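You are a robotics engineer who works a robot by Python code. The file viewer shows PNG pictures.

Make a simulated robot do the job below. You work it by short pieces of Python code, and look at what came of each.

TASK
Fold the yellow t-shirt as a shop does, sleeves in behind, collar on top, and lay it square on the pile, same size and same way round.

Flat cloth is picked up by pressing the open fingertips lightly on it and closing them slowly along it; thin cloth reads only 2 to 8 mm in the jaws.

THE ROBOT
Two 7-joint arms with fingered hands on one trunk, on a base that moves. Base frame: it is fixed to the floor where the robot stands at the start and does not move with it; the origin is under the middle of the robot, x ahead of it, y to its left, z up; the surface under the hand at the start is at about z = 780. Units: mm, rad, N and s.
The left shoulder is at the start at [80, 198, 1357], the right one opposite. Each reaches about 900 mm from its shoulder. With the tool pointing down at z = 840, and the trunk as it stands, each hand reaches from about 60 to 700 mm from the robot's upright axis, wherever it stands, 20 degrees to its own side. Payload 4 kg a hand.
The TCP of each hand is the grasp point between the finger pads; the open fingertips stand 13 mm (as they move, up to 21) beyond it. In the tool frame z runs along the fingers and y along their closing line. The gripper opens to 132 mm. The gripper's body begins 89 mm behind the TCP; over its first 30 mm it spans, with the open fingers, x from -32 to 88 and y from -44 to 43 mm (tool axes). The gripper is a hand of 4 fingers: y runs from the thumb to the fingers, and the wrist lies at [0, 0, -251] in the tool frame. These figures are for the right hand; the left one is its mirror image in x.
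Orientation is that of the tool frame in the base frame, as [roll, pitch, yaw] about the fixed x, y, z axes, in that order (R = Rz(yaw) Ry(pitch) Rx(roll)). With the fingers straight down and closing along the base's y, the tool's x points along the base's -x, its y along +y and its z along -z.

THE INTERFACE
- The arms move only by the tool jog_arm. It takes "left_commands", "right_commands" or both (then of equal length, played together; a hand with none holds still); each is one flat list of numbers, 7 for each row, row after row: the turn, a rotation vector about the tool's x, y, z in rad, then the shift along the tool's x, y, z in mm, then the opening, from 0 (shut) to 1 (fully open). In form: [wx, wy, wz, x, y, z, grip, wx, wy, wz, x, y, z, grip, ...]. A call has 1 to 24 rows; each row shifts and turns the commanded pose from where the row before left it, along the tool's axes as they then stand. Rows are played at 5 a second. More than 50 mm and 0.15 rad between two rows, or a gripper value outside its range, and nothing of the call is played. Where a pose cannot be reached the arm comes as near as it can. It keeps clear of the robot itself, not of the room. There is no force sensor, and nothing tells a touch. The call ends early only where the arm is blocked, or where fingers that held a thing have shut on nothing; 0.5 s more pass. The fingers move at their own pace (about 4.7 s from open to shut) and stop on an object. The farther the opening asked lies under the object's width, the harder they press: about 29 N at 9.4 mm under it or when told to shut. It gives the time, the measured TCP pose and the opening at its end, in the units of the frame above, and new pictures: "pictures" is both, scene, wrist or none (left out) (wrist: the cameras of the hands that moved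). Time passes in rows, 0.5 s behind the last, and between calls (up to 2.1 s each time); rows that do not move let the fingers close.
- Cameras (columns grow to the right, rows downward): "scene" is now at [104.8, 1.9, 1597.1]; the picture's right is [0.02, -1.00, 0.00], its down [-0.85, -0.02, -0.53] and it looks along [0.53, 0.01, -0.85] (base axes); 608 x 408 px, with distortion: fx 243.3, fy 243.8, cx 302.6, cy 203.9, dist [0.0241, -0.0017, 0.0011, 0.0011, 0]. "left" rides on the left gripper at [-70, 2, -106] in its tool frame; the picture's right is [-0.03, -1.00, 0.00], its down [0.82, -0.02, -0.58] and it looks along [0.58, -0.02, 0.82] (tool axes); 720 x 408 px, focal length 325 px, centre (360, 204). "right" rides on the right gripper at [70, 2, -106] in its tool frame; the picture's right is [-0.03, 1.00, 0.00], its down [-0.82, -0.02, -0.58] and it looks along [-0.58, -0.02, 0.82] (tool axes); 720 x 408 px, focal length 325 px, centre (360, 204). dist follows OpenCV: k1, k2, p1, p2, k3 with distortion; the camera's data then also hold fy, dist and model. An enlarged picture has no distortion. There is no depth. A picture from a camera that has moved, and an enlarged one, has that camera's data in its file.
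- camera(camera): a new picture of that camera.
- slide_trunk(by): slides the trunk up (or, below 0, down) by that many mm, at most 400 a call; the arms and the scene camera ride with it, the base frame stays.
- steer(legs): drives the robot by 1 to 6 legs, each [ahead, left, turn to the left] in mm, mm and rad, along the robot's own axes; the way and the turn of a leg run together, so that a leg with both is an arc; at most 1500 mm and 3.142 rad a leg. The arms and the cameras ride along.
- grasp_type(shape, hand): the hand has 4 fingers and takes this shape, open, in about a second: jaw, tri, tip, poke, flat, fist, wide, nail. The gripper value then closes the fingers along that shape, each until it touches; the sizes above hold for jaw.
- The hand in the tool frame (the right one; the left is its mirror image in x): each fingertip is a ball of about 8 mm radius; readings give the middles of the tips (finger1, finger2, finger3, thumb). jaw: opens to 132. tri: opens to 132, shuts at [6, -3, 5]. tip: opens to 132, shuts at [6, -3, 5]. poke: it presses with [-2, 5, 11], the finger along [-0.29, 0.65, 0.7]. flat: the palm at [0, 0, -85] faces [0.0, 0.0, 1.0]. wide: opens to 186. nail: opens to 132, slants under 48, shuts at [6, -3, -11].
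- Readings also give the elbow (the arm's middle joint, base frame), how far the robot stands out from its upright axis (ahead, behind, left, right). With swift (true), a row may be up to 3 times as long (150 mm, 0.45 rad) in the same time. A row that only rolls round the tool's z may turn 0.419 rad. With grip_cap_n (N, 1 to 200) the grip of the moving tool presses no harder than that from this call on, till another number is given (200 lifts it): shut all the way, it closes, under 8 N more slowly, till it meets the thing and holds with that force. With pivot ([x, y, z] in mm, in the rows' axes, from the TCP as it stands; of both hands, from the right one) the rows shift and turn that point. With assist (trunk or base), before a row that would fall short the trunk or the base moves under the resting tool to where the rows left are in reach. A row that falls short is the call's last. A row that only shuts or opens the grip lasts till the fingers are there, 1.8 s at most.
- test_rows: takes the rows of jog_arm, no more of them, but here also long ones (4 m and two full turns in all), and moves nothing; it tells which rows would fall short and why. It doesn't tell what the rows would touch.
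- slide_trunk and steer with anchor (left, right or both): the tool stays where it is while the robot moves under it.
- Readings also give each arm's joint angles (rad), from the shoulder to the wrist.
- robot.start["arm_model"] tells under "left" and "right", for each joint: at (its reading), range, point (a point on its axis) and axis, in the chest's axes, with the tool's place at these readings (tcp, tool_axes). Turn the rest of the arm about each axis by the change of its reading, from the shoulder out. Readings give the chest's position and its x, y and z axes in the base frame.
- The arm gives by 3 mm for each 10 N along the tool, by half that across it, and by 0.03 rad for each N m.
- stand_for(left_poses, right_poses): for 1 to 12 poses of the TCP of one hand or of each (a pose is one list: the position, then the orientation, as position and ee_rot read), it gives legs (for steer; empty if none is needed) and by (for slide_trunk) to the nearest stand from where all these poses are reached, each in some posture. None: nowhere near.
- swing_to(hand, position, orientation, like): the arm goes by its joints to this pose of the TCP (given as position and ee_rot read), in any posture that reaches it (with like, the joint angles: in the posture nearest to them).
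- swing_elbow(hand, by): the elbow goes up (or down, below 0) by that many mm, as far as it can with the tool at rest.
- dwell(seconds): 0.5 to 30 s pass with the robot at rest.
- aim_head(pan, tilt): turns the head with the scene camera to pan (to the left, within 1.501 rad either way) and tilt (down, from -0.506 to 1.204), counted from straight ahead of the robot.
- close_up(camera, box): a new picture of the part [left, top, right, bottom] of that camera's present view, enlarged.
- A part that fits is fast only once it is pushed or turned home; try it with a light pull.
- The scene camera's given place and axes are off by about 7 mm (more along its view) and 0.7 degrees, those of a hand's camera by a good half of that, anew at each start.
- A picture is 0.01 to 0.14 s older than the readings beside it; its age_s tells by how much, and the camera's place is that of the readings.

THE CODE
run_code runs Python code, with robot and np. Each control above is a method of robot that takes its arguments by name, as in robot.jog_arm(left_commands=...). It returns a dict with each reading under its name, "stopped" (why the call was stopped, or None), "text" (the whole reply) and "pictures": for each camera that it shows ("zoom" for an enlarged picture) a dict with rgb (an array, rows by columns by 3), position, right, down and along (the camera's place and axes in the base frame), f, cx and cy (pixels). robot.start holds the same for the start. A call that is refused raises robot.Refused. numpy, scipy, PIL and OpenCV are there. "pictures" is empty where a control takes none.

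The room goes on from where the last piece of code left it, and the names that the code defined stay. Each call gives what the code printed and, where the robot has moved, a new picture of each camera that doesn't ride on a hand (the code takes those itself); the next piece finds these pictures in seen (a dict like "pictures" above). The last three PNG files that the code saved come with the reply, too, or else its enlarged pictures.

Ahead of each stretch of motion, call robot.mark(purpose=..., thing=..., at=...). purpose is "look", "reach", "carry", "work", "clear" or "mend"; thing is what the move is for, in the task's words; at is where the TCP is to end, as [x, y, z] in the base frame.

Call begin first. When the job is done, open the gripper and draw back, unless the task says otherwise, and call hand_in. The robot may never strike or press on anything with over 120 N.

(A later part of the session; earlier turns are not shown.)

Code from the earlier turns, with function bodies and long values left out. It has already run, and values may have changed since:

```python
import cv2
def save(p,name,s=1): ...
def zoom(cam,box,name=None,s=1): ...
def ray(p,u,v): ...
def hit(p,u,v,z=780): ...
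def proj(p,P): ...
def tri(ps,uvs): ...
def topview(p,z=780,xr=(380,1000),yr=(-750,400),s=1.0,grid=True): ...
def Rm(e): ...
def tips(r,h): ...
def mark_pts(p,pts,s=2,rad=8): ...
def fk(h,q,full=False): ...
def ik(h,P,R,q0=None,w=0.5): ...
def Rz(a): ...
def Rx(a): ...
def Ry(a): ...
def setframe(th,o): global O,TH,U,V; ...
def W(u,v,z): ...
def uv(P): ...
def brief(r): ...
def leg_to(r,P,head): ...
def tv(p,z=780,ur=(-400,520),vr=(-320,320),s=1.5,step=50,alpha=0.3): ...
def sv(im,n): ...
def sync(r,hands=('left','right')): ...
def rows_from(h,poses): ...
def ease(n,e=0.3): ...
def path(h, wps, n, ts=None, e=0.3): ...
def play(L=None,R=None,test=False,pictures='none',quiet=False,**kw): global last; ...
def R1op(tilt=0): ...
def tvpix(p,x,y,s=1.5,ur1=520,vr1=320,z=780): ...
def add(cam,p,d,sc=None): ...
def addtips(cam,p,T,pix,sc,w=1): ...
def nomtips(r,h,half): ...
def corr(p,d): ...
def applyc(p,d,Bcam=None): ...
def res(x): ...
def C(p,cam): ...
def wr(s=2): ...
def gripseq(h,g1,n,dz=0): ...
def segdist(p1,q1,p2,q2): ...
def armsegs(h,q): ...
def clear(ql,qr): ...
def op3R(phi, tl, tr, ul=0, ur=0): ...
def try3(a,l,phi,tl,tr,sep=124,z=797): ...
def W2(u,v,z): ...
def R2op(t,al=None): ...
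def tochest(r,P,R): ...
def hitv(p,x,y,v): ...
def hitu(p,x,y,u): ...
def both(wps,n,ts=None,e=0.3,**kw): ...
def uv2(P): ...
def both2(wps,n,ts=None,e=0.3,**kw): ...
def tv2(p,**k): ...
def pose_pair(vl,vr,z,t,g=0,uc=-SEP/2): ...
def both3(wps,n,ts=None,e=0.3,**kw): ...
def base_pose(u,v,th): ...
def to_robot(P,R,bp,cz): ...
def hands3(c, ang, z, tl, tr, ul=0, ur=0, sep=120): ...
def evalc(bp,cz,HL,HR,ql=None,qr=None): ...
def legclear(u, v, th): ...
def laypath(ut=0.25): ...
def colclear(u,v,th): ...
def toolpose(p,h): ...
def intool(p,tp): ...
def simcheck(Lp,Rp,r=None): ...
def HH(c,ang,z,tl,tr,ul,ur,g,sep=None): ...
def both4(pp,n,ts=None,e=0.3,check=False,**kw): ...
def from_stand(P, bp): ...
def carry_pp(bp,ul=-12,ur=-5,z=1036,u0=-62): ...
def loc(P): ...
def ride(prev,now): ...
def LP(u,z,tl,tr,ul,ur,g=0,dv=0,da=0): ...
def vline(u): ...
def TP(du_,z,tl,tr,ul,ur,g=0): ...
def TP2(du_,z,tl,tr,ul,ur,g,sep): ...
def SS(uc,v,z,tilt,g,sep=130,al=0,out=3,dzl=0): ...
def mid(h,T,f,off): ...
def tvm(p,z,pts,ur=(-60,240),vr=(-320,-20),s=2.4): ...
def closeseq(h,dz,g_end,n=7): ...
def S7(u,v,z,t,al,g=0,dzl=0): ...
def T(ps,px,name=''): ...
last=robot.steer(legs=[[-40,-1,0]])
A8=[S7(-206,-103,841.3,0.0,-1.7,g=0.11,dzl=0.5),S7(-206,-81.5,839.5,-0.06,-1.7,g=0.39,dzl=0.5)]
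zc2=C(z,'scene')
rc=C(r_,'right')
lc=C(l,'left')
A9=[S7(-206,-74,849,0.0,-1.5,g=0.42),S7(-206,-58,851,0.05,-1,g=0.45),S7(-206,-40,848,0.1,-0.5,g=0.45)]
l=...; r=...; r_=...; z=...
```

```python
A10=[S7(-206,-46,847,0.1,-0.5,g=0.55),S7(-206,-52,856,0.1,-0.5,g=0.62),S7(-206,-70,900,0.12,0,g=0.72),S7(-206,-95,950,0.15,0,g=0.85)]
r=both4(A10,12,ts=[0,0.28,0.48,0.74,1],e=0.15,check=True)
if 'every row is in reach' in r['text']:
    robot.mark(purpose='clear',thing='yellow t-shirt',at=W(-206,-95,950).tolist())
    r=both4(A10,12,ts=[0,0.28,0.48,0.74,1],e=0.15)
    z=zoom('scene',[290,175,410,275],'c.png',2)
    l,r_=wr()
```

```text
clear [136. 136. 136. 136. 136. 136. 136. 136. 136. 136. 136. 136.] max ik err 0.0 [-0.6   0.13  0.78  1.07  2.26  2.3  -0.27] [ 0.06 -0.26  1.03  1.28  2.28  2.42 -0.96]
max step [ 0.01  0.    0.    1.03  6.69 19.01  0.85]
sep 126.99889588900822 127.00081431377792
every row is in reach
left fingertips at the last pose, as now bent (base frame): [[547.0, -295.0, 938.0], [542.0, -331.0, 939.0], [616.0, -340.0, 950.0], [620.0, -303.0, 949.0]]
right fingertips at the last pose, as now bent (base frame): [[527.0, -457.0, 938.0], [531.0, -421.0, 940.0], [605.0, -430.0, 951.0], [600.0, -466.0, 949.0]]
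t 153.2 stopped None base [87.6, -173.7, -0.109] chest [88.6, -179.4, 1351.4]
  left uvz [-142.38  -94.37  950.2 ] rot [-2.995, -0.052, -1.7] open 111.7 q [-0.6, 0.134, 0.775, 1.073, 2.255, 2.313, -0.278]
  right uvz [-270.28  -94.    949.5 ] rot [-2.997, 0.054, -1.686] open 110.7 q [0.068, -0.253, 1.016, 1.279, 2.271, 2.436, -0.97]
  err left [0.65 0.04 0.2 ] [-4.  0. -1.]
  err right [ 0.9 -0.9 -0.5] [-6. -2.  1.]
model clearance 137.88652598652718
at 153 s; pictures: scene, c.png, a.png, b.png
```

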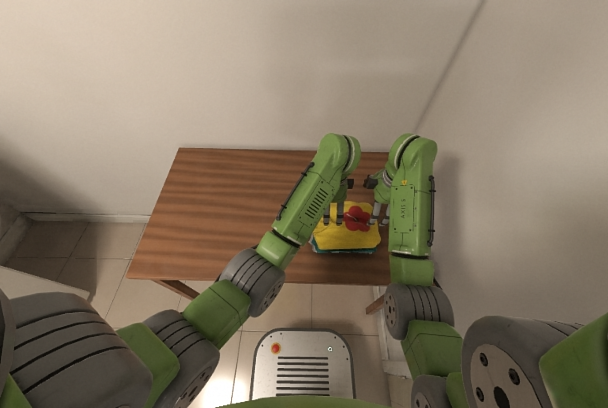

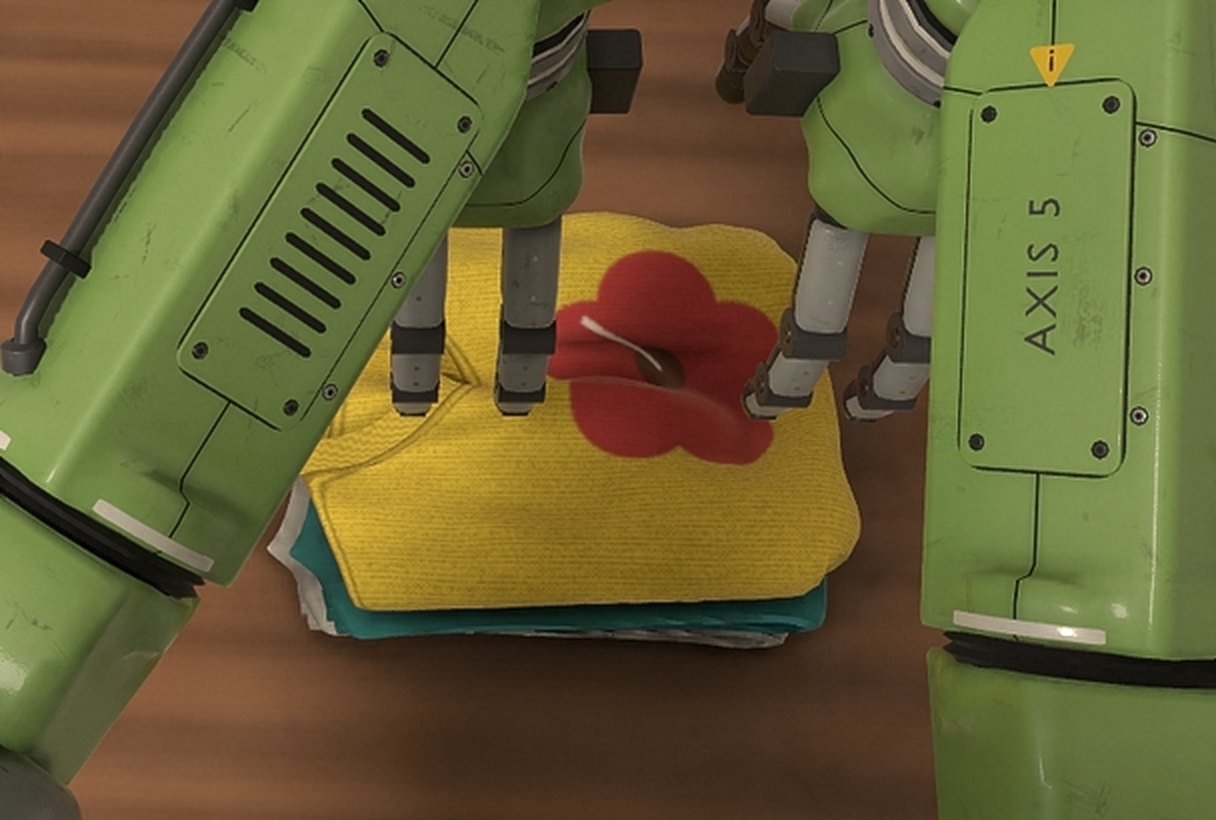

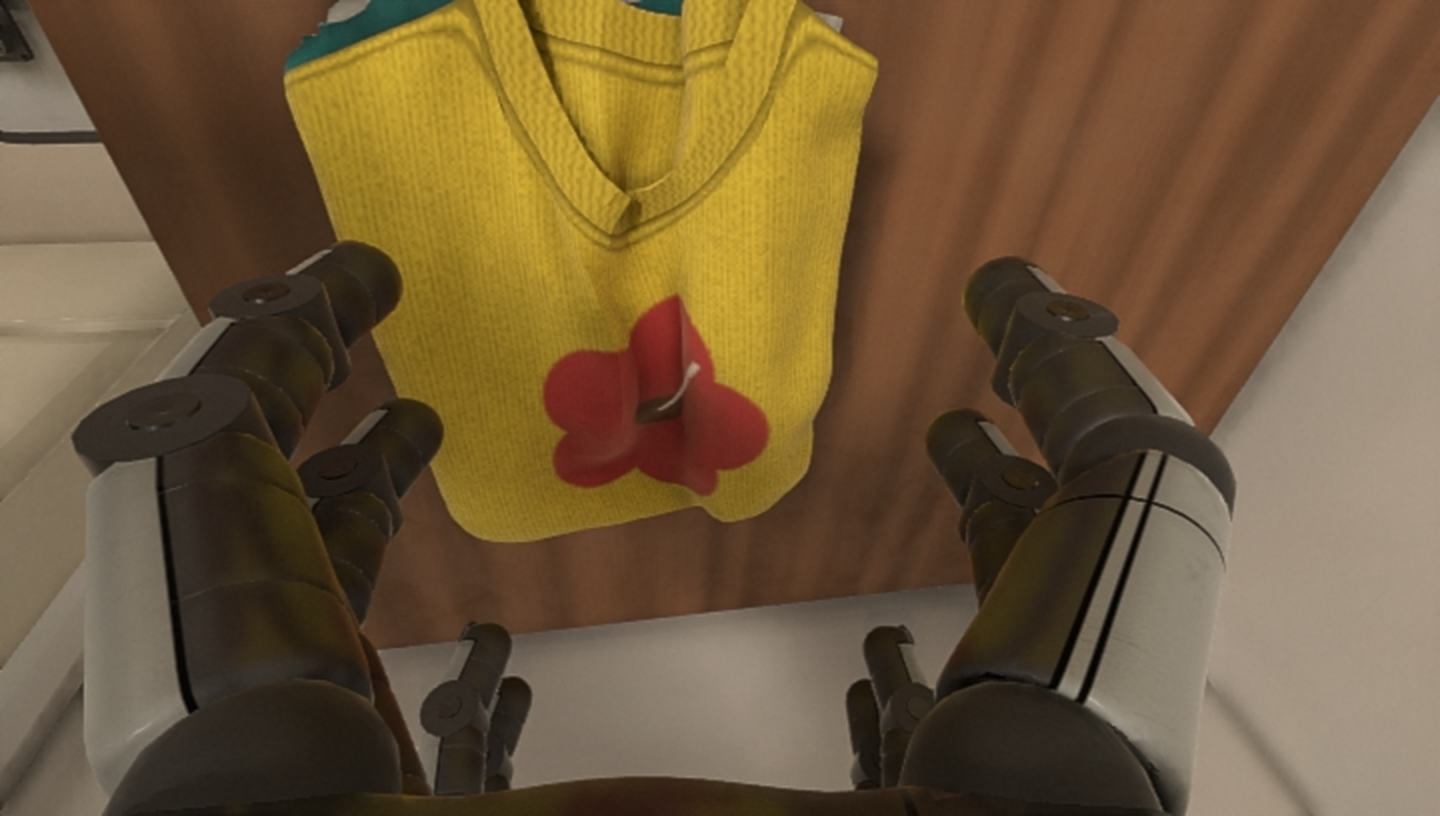

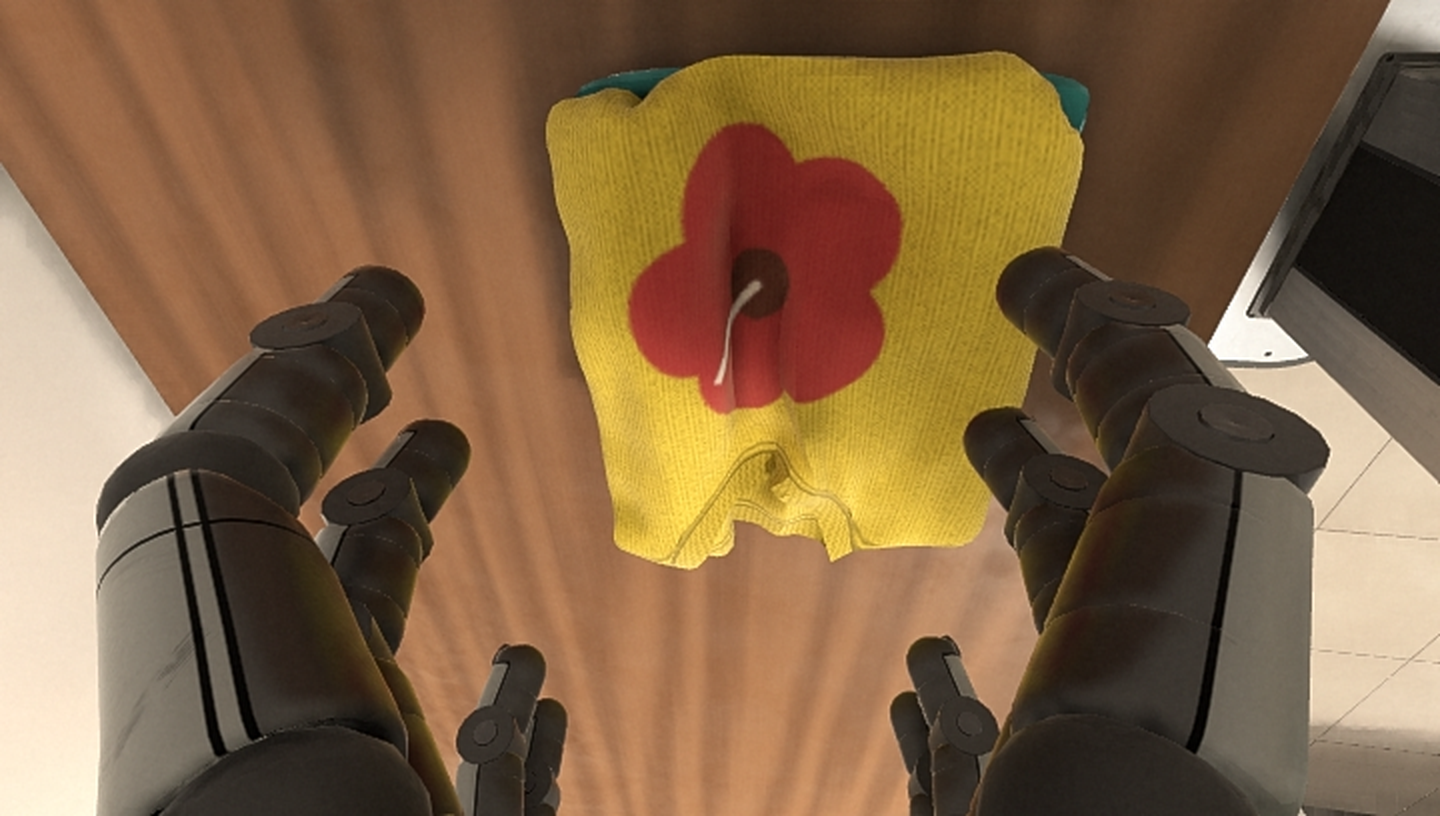

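```python
zc2=C(z,'scene'); rc=C(r_,'right'); lc=C(l,'left')
T([zc2,rc,lc],[(584,318),(718,382),(694,366)],'stamen tip')
T([zc2,rc,lc],[(661,368),(757,284),(660,408)],'flower centre')
T([zc2,rc,lc],[(597,300),(699,376),(715,380)],'notch far-left')
T([zc2,rc,lc],[(717,302),(686,243),(718,470)],'notch far-right')
T([zc2,rc,lc],[(681,447),(872,290),(567,432)],'notch near')
T([zc2,rc,lc],[(660,251),(629,310),(769,428)],'far petal')
T([zc2,rc,lc],[(356,607),(975,543),(285,72)],'near shoulder')
T([rc,lc],[(616,547),(878,63)],'far shoulder')
T([zc2,rc],[(858,545),(1010,52)],'near fold corner')
T([zc2,rc],[(790,255),(552,103)],'far fold corner')
T([zc2,lc],[(476,384),(615,248)],'V seam')
a=tv(lc,835,(-340,-50),(-230,10),2,25,0.2); b=tv(rc,835,(-340,-50),(-230,10),2,25,0.2); c=tv(zc2,835,(-340,-50),(-230,10),2,25,0.2)
sv(np.hstack([a,c,b]),'a.png')
```

```text
stamen tip [-204.57  -80.22  855.96] [(np.float64(-0.4), np.float64(1.3)), (np.float64(-0.6), np.float64(0.3)), (np.float64(0.7), np.float64(0.8))]
flower centre [-237.96  -93.07  838.53] [(np.float64(-1.3), np.float64(0.6)), (np.float64(-0.3), np.float64(-0.5)), (np.float64(0.3), np.float64(1.1))]
notch far-left [-209.52  -73.19  859.37] [(np.float64(-0.9), np.float64(1.1)), (np.float64(-1.2), np.float64(-0.1)), (np.float64(-0.1), np.float64(1.0))]
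notch far-right [-260.44  -70.38  855.91] [(np.float64(-1.0), np.float64(0.6)), (np.float64(-1.2), np.float64(-0.4)), (np.float64(-0.4), np.float64(0.7))]
notch near [-241.37 -133.04  845.75] [(np.float64(-1.1), np.float64(0.7)), (np.float64(-1.2), np.float64(-0.4)), (np.float64(-0.4), np.float64(1.1))]
far petal [-236.69  -49.52  859.73] [(np.float64(-2.2), np.float64(1.8)), (np.float64(-1.3), np.float64(-0.7)), (np.float64(0.5), np.float64(2.0))]
near shoulder [-107.81 -198.87  835.37] [(np.float64(-2.7), np.float64(-2.1)), (np.float64(-0.1), np.float64(-1.9)), (np.float64(-2.9), np.float64(2.2))]
far shoulder [-100.57  -27.45  854.79] [(np.float64(-0.8), np.float64(0.2)), (np.float64(-1.4), np.float64(-0.1))]
near fold corner [-312.85 -166.15  829.92] [(np.float64(-1.1), np.float64(-0.7)), (np.float64(1.5), np.float64(-1.6))]
far fold corner [-299.76  -30.15  837.52] [(np.float64(-1.6), np.float64(-4.5)), (np.float64(5.8), np.float64(-2.9))]
V seam [-159.4  -106.83  847.15] [(np.float64(-0.5), np.float64(0.3)), (np.float64(0.4), np.float64(0.6))]
at 153 s; pictures: a.png
```

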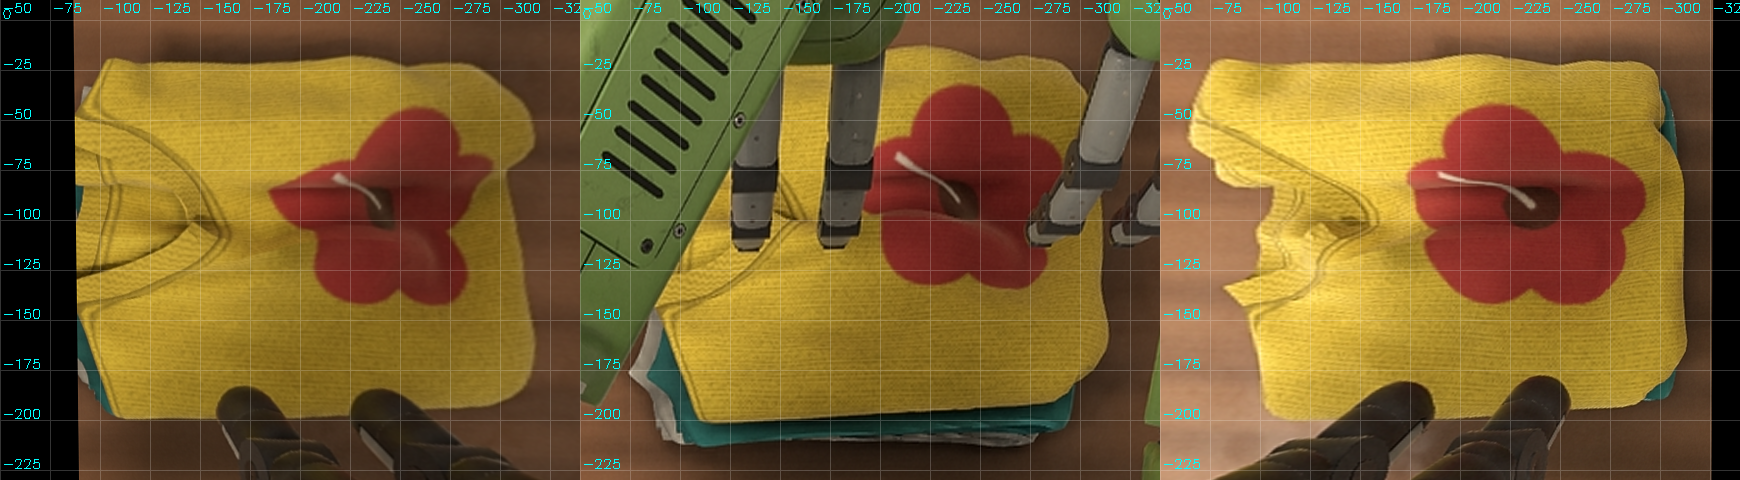

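```python
Ls=[C(zoom('left',b),'left') for b in ([130,0,300,140],[280,0,450,140],[150,130,300,280],[280,130,450,280])]
Rs=[C(zoom('right',b),'right') for b in ([260,15,420,160],[400,15,560,160],[260,150,420,295],[400,150,560,295])]
Sc=C(zoom('scene',[312,192,385,258]),'scene')
from scipy.ndimage import gaussian_filter, median_filter
ur=(-330,-60);vr=(-215,-5);s=2
def tvm(ps,zz):
    acc=0;w=0
    for p in ps:
        q=dict(p); im=tv(q,zz,ur,vr,s,0).astype(np.float32); q['rgb']=np.full(p['rgb'].shape,255,np.uint8); m=(tv(q,zz,ur,vr,s,0)[...,0]>250).astype(np.float32)
        acc=acc+im*m[...,None]; w=w+m
    return acc/np.maximum(w,1)[...,None], w>0
def hp(im):
    g=np.log(im[...,0]+im[...,1]+10); return gaussian_filter(g,0.8)-gaussian_filter(g,5)
def ncc(a,b,sg=9): return gaussian_filter(a*b,sg)/np.sqrt(gaussian_filter(a*a,sg)*gaussian_filter(b*b,sg)+1e-10)
zs=np.arange(810,876,0.5); sc_=[]
for zz in zs:
    a,ma=tvm(Ls,zz); b,mb=tvm(Rs,zz); c,mc=tvm([Sc],zz); a,b,c=hp(a),hp(b),hp(c)
    sc_.append(np.stack([ncc(a,b)*ma*mb,ncc(a,c)*ma*mc,ncc(b,c)*mb*mc]))
sc_=np.array(sc_); tot=gaussian_filter(sc_.sum(1),(2,0,0)); H=zs[tot.argmax(0)]; Hm=median_filter(H,15)
col=cv2.applyColorMap(np.clip((Hm-815)/55*255,0,255).astype(np.uint8),cv2.COLORMAP_JET)[...,::-1]
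sv(np.hstack([col,tvm(Rs,845)[0].clip(0,255).astype(np.uint8)]),'a.png')
np.set_printoptions(linewidth=200)
print('u',np.arange(-90,-320,-20))
for v in range(-20,-210,-15): print(v,[int(Hm[int((vr[1]-v)*s),int((ur[1]-u)*s)]) for u in range(-90,-320,-20)])
```

```text
u [ -90 -110 -130 -150 -170 -190 -210 -230 -250 -270 -290 -310]
-20 [867, 852, 811, 830, 831, 845, 852, 852, 844, 846, 832, 861]
-35 [865, 853, 865, 846, 840, 845, 854, 852, 845, 846, 834, 859]
-50 [842, 842, 853, 837, 814, 860, 865, 865, 862, 862, 842, 857]
-65 [863, 838, 855, 855, 832, 857, 863, 866, 859, 856, 856, 835]
-80 [861, 873, 839, 811, 835, 838, 854, 841, 836, 838, 833, 818]
-95 [860, 845, 822, 842, 825, 844, 849, 840, 833, 830, 829, 831]
-110 [858, 833, 831, 850, 842, 848, 852, 845, 841, 831, 833, 834]
-125 [856, 835, 839, 850, 832, 849, 848, 847, 846, 839, 838, 836]
-140 [834, 833, 837, 871, 824, 816, 848, 848, 848, 843, 861, 837]
-155 [834, 832, 825, 818, 858, 860, 859, 853, 819, 845, 833, 838]
-170 [834, 834, 848, 813, 811, 817, 816, 812, 829, 837, 845, 842]
-185 [825, 837, 832, 841, 815, 834, 837, 810, 821, 837, 841, 842]
-200 [848, 834, 846, 833, 835, 820, 837, 818, 841, 836, 839, 840]
at 153 s; pictures: a.png
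```

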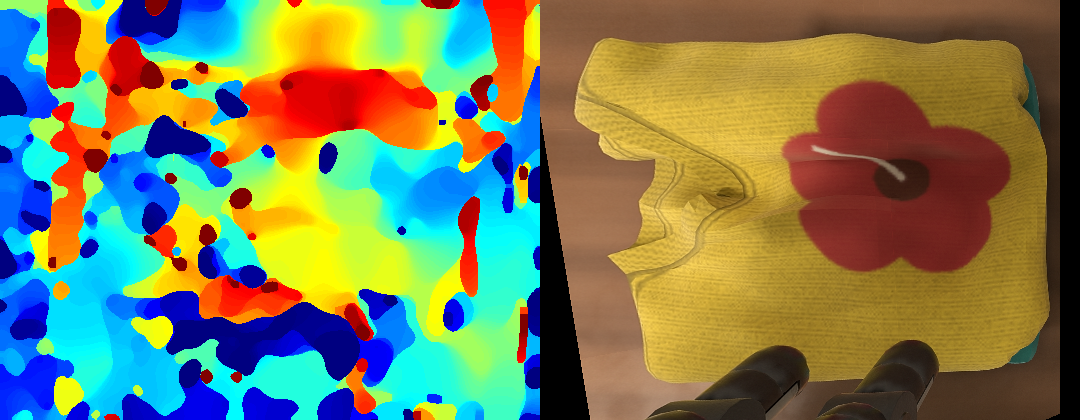

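```python
A11=[S7(-204,-103,880,0.04,1.0,g=0.84),S7(-203.5,-106,838,0.0,1.3,g=0.84,dzl=-1)]
r=both4(A11,8,ts=[0,0.5,1],check=True)
if 'every row is in reach' in r['text']:
    robot.mark(purpose='work',thing='yellow t-shirt',at=W(-203.5,-106,838).tolist())
    r=both4(A11,8,ts=[0,0.5,1])
    z=zoom('scene',[290,175,410,275],'c.png',2)
    l,r_=wr()
    print([uv(x) for x in tips(last,'left')],[uv(x) for x in tips(last,'right')]); print(last['left_fingertips'],last['right_fingertips'])
```

```text
clear [136. 136. 136. 136. 136. 136. 136. 136.] max ik err 0.0 [-0.57  0.26  0.49  0.94  2.51  2.03 -0.09] [ 0.05 -0.11  0.74  1.13  2.42  2.19 -0.83]
max step [ 0.04  0.    0.01  1.81  5.74 21.84  0.85]
sep 126.99669689181279 127.00393694685215
every row is in reach
left fingertips at the last pose, as now bent (base frame): [[507.0, -289.0, 830.0], [503.0, -325.0, 832.0], [630.0, -338.0, 833.0], [634.0, -301.0, 830.0]]
right fingertips at the last pose, as now bent (base frame): [[491.0, -451.0, 832.0], [494.0, -415.0, 834.0], [621.0, -428.0, 833.0], [618.0, -464.0, 831.0]]
t 155.2 stopped None base [87.7, -173.7, -0.109] chest [86.8, -178.4, 1351.7]
  left uvz [-140.35 -106.6   842.  ] rot [-3.14, -0.056, -1.672] open 112.8 q [-0.569, 0.26, 0.489, 0.946, 2.501, 2.044, -0.101]
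  right uvz [-267.82 -103.47  843.  ] rot [3.138, 0.056, -1.674] open 111.3 q [0.059, -0.103, 0.74, 1.126, 2.414, 2.211, -0.841]
  err left [ 0.79 -0.43  4.5 ] [1. 4. 2.]
  err right [ 0.98 -0.96  4.5 ] [-3. -4.  4.]
model clearance 137.18241518992704
[array([-124.6 , -171.04,  836.03]), array([-159.72, -169.91,  838.  ]), array([-156.75,  -42.44,  838.39]), array([-120.85,  -42.69,  835.48])] [array([-286.7 , -166.94,  836.83]), array([-250.42, -168.22,  839.77]), array([-248.38,  -39.04,  839.48]), array([-283.55,  -38.98,  836.21])]
[[-17.4, 64.1, 4.9], [17.8, 63.7, 4.9], [17.5, -63.8, 4.7], [-18.5, -64.3, 5.6]] [[18.0, 63.8, 5.4], [-18.4, 64.4, 4.5], [-18.0, -64.8, 4.3], [17.3, -64.2, 5.6]]
at 155 s; pictures: scene, c.png, a.png, b.png
```

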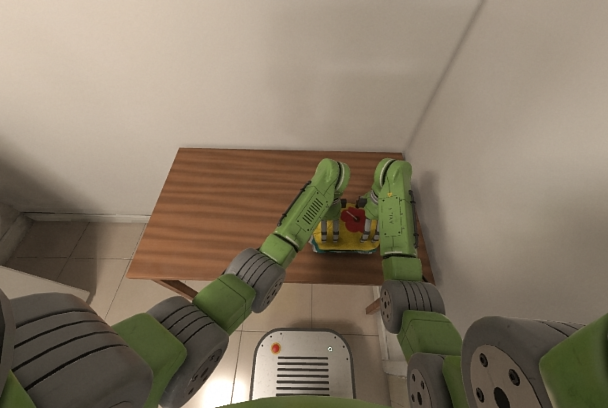

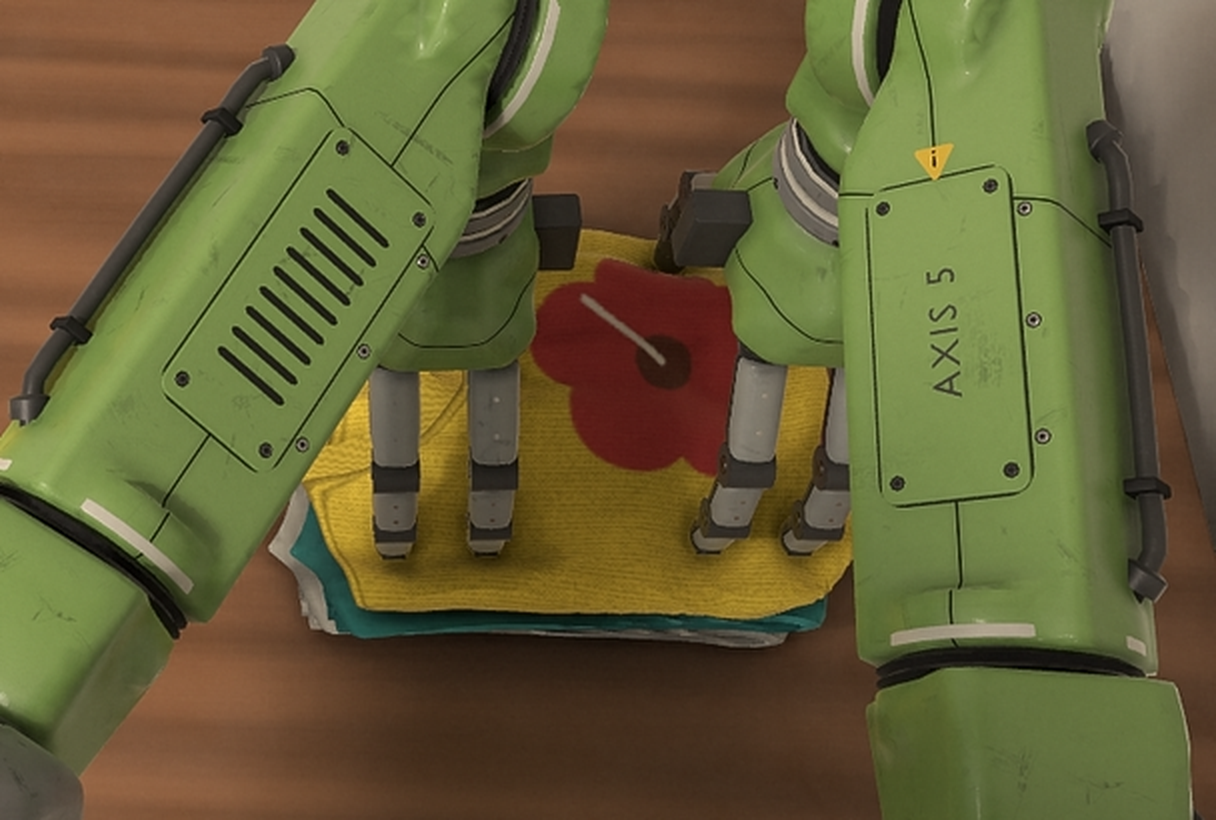

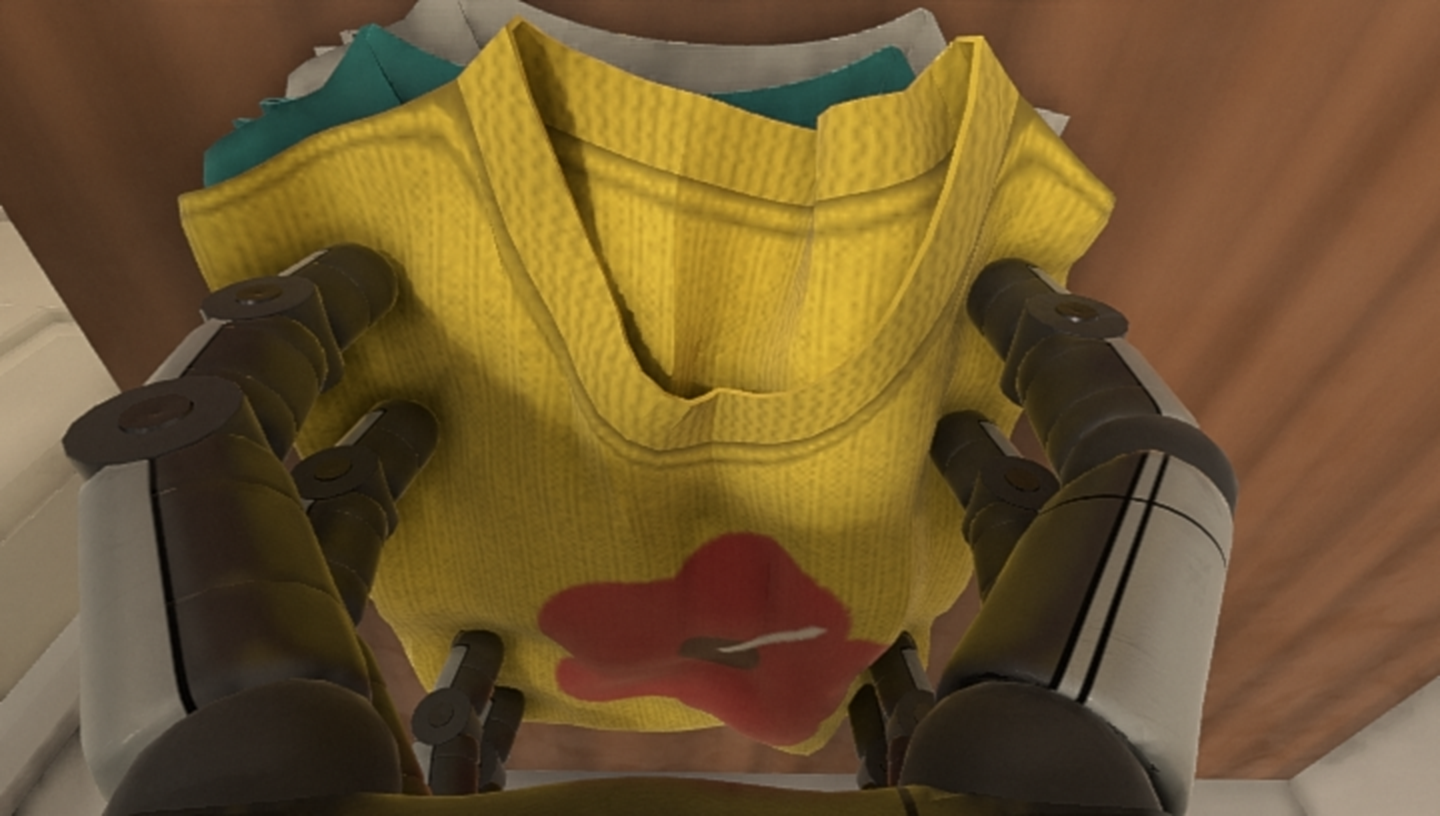

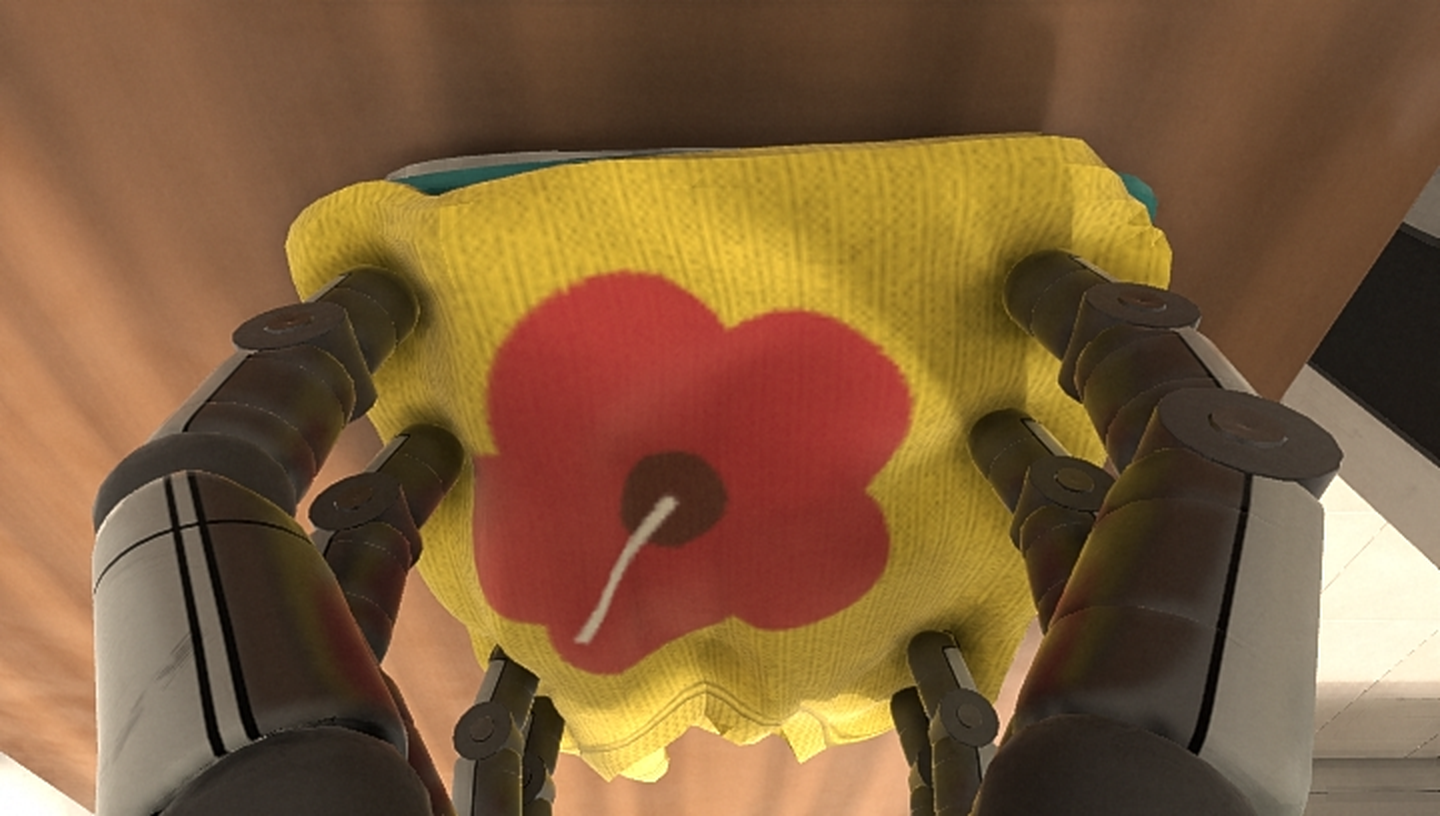

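```python
A12=[S7(-203.5,-112.5,839,0.0,1.3,g=1.0,dzl=-1)]
r=both4(A12,5,e=0.01,check=True)
if 'every row is in reach' in r['text']:
    robot.mark(purpose='work',thing='yellow t-shirt',at=W(-203.5,-112.5,839).tolist())
    r=both4(A12,5,e=0.01)
    z=zoom('scene',[290,175,410,275],'c.png',2)
    l,r_=wr()
    print([uv(x) for x in tips(last,'left')],[uv(x) for x in tips(last,'right')])
```

```text
clear [136. 136. 136. 136. 136.] max ik err 0.0 [-0.58  0.24  0.49  0.96  2.5   2.05 -0.09] [ 0.06 -0.13  0.74  1.15  2.42  2.2  -0.84]
max step [0.   0.   0.   0.04 1.3  0.2  1.  ]
sep 127.00393694685215 127.0039369468522
every row is in reach
left fingertips at the last pose, as now bent (base frame): [[499.0, -289.0, 832.0], [497.0, -325.0, 834.0], [624.0, -337.0, 834.0], [628.0, -300.0, 832.0]]
right fingertips at the last pose, as now bent (base frame): [[484.0, -451.0, 833.0], [487.0, -415.0, 835.0], [615.0, -428.0, 836.0], [611.0, -464.0, 833.0]]
t 156.9 stopped None base [87.6, -173.7, -0.109] chest [87.8, -179.1, 1351.4]
  left uvz [-140.21 -112.87  840.2 ] rot [-3.14, -0.052, -1.672] open 132.1 q [-0.576, 0.234, 0.501, 0.967, 2.492, 2.056, -0.101]
  right uvz [-268.09 -109.78  841.3 ] rot [3.14, 0.054, -1.674] open 132.1 q [0.059, -0.133, 0.749, 1.152, 2.412, 2.215, -0.841]
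  err left [ 1.04 -0.33  1.7 ] [ 1. -0.  2.]
  err right [ 1.13 -1.25  1.8 ] [-1. -2.  4.]
model clearance 137.2804571954779
[array([-123.83, -191.02,  834.03]), array([-160.27, -189.76,  837.73]), array([-156.75,  -35.4 ,  836.06]), array([-119.93,  -36.77,  835.74])] [array([-288.07, -186.83,  835.82]), array([-251.84, -187.31,  838.07]), array([-248.76,  -32.84,  836.64]), array([-284.13,  -33.17,  836.73])]
at 158 s; pictures: scene, c.png, a.png, b.png
```

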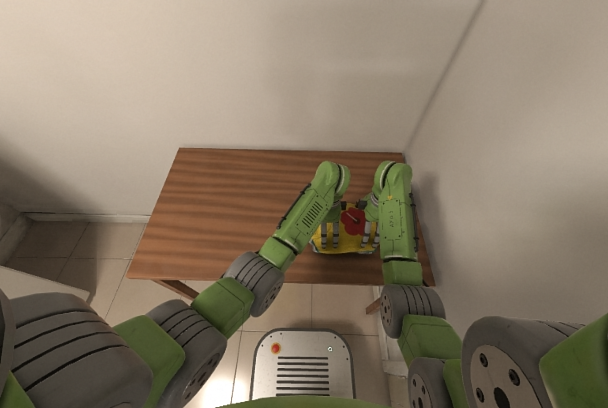

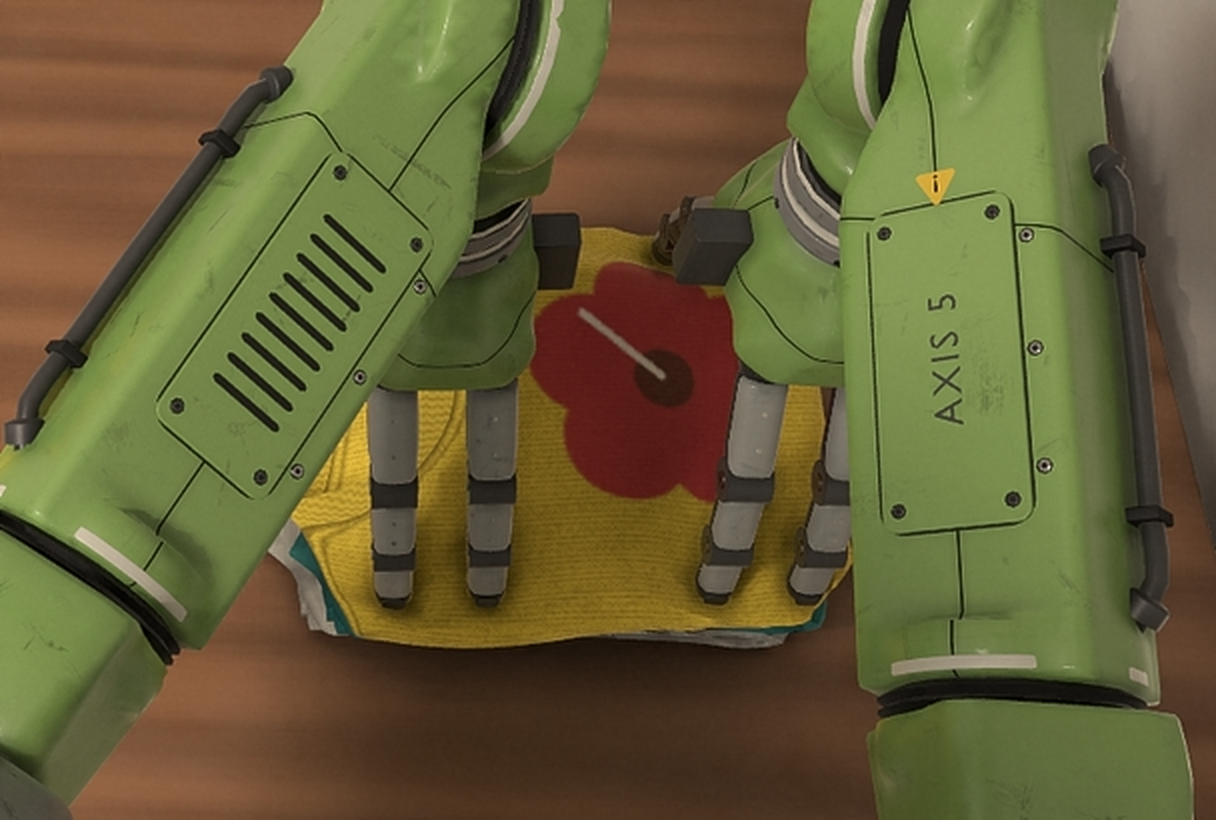

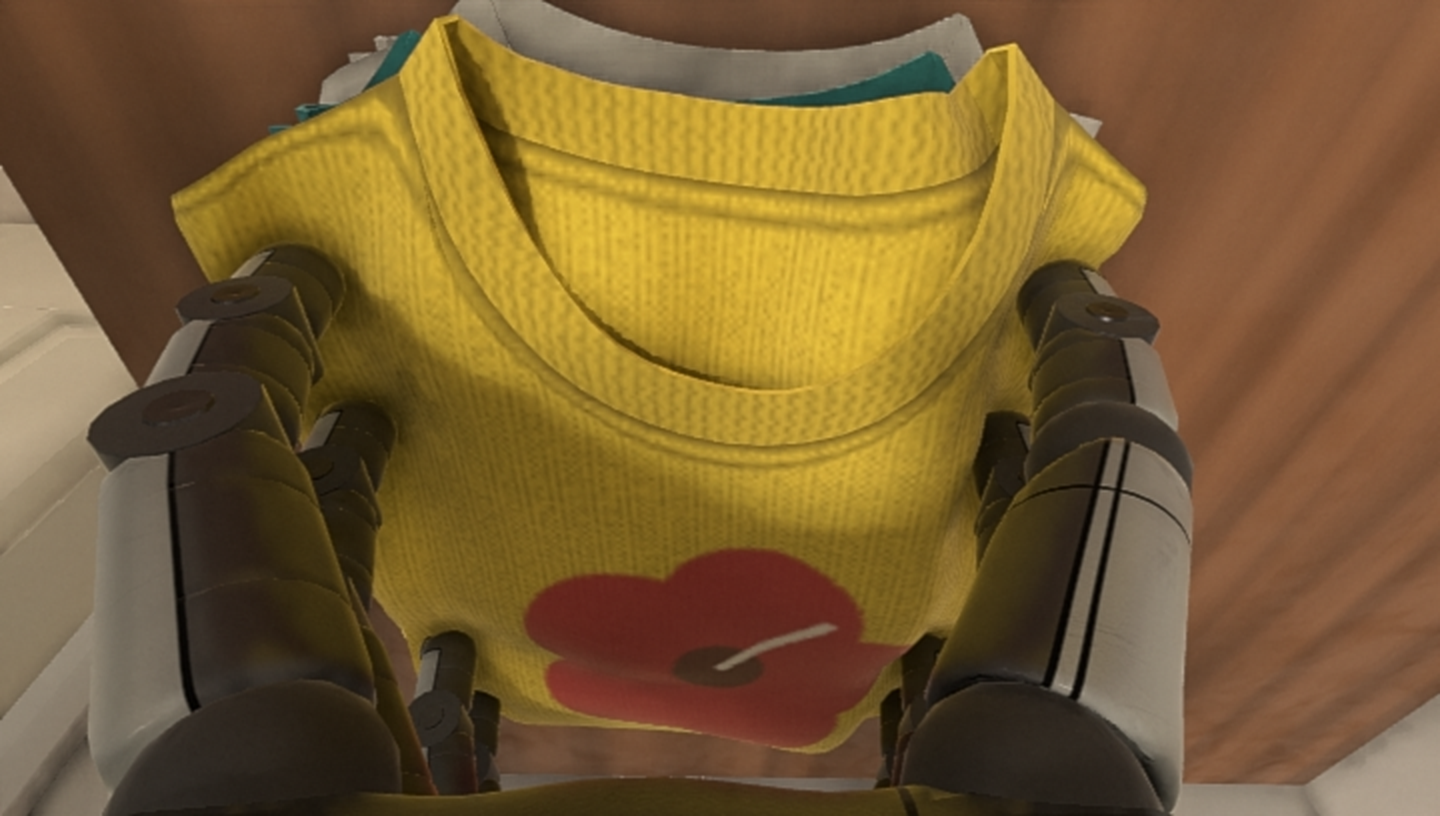

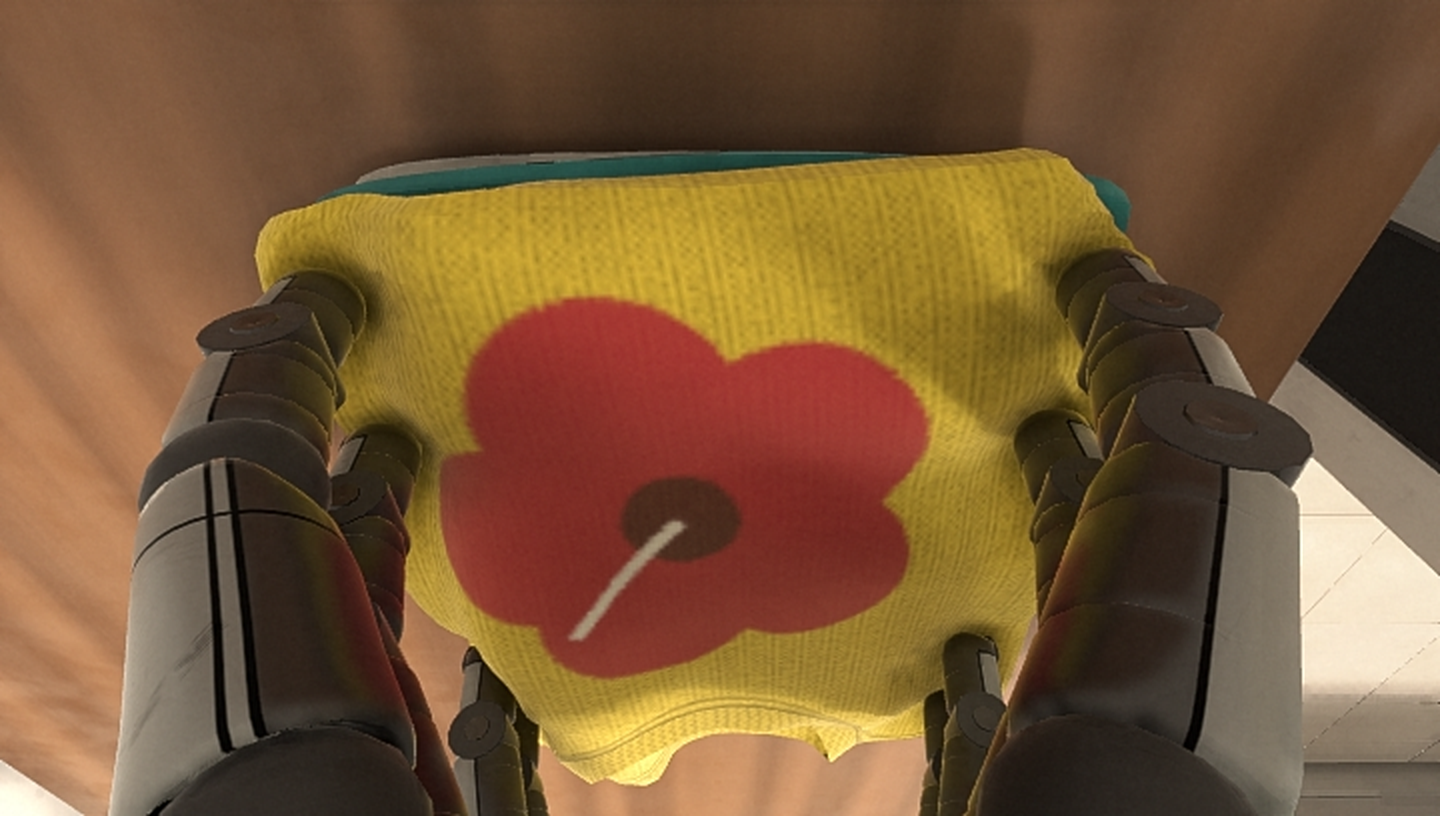

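```python
zc2=C(z,'scene'); rc=C(r_,'right'); lc=C(l,'left')
T([zc2,rc,lc],[(582,312),(577,637),(832,627)],'stamen tip')
T([zc2,rc,lc],[(663,378),(680,520),(718,667)],'flower centre')
T([zc2,rc,lc],[(593,292),(538,627),(862,643)],'notch far-left')
T([zc2,rc],[(681,485),(885,500)],'notch near')
T([zc2,rc,lc],[(566,408),(745,630),(662,580)],'notch near-left')
T([zc2,lc],[(358,638),(172,200)],'near shoulder')
T([rc,lc],[(592,783),(1047,85)],'far collar seam')
print('far shoulder',[uv(hit(lc,1146/2,195/2,zz)).round() for zz in (835,845,855)])
print('far corner',[uv(hit(rc,256/2,245/2,zz)).round() for zz in (825,835,845)])
print('near edge',[uv(hit(zc2,x/2,y/2,825)).round() for x,y in ((380,641),(480,648),(600,634),(720,630),(800,626))])
```

```text
stamen tip [-203.9   -75.57  855.06] [(np.float64(-0.7), np.float64(-0.3)), (np.float64(-0.7), np.float64(-0.8)), (np.float64(-1.2), np.float64(0.8))]
flower centre [-237.04 -102.03  847.31] [(np.float64(-0.4), np.float64(0.0)), (np.float64(0.0), np.float64(-0.6)), (np.float64(-0.0), np.float64(0.6))]
notch far-left [-209.13  -66.88  855.97] [(np.float64(-0.5), np.float64(0.4)), (np.float64(-1.2), np.float64(-0.2)), (np.float64(-0.6), np.float64(0.6))]
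notch near [-240.56 -148.57  844.8 ] [(np.float64(-0.5), np.float64(-0.7)), (np.float64(1.2), np.float64(-0.8))]
notch near-left [-195.68 -117.72  848.33] [(np.float64(-0.4), np.float64(0.3)), (np.float64(0.1), np.float64(-0.4)), (np.float64(0.5), np.float64(0.8))]
near shoulder [-110.93 -210.82  827.82] [(np.float64(0.1), np.float64(-0.0)), (np.float64(-0.1), np.float64(-0.1))]
far collar seam [-81.12 -61.08 839.84] [(np.float64(-2.6), np.float64(1.3)), (np.float64(-7.0), np.float64(-0.8))]
far shoulder [array([-99., -32., 835.]), array([-96., -39., 845.]), array([-92., -46., 855.])]
far corner [array([-292.,  -20.,  825.]), array([-297.,  -27.,  835.]), array([-301.,  -34.,  845.])]
near edge [array([-120., -211.,  825.]), array([-159., -213.,  825.]), array([-207., -206.,  825.]), array([-255., -203.,  825.]), array([-287., -200.,  825.])]
at 158 s; pictures: none, as the robot has not moved
```

```python
A13=[S7(-203.5,-112.5,870,0.0,1.3,g=1.0,dzl=-1),SS(-190,-118,925,0.08,1.0,sep=165,al=1),SS(-160,-125,975,0.15,1.0,sep=250,al=1)]
r=both4(A13,9,check=True)
if 'every row is in reach' in r['text']:
    robot.mark(purpose='clear',thing='yellow t-shirt',at=W(-160,-125,975).tolist())
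    r=both4(A13,9)
    z=zoom('scene',[290,175,410,275],'c.png',2)
    l,r_=wr()
```

```text
clear [136. 136. 139. 152. 170. 192. 222. 249. 259.] max ik err 0.0 [-0.42 -0.24  1.07  1.26  2.13  2.51 -0.58] [ 0.11 -0.39  1.17  1.32  2.19  2.55 -1.11]
max step [ 0.03  0.    0.   24.2   1.79 21.14  1.  ]
sep 127.00418953204945 250.0000000000001
every row is in reach
left fingertips at the last pose, as now bent (base frame): [[491.0, -182.0, 958.0], [488.0, -218.0, 960.0], [634.0, -233.0, 982.0], [639.0, -196.0, 980.0]]
right fingertips at the last pose, as now bent (base frame): [[462.0, -466.0, 958.0], [465.0, -430.0, 960.0], [611.0, -446.0, 982.0], [609.0, -481.0, 980.0]]
t 160.3 stopped None base [87.6, -173.7, -0.109] chest [88.2, -179.0, 1351.4]
  left uvz [ -35.2  -126.55  975.4 ] rot [-2.995, -0.052, -1.682] open 131.7 q [-0.421, -0.227, 1.059, 1.271, 2.119, 2.532, -0.592]
  right uvz [-286.04 -122.29  974.8 ] rot [-2.995, 0.056, -1.667] open 130.8 q [0.119, -0.386, 1.161, 1.323, 2.187, 2.564, -1.129]
  err left [ 0.61 -0.25  0.4 ] [-4.  0. -1.]
  err right [ 0.4  -1.12 -0.2 ] [-4. -4.  0.]
model clearance 259.9005887563989
at 160 s; pictures: scene, c.png, a.png, b.png
```

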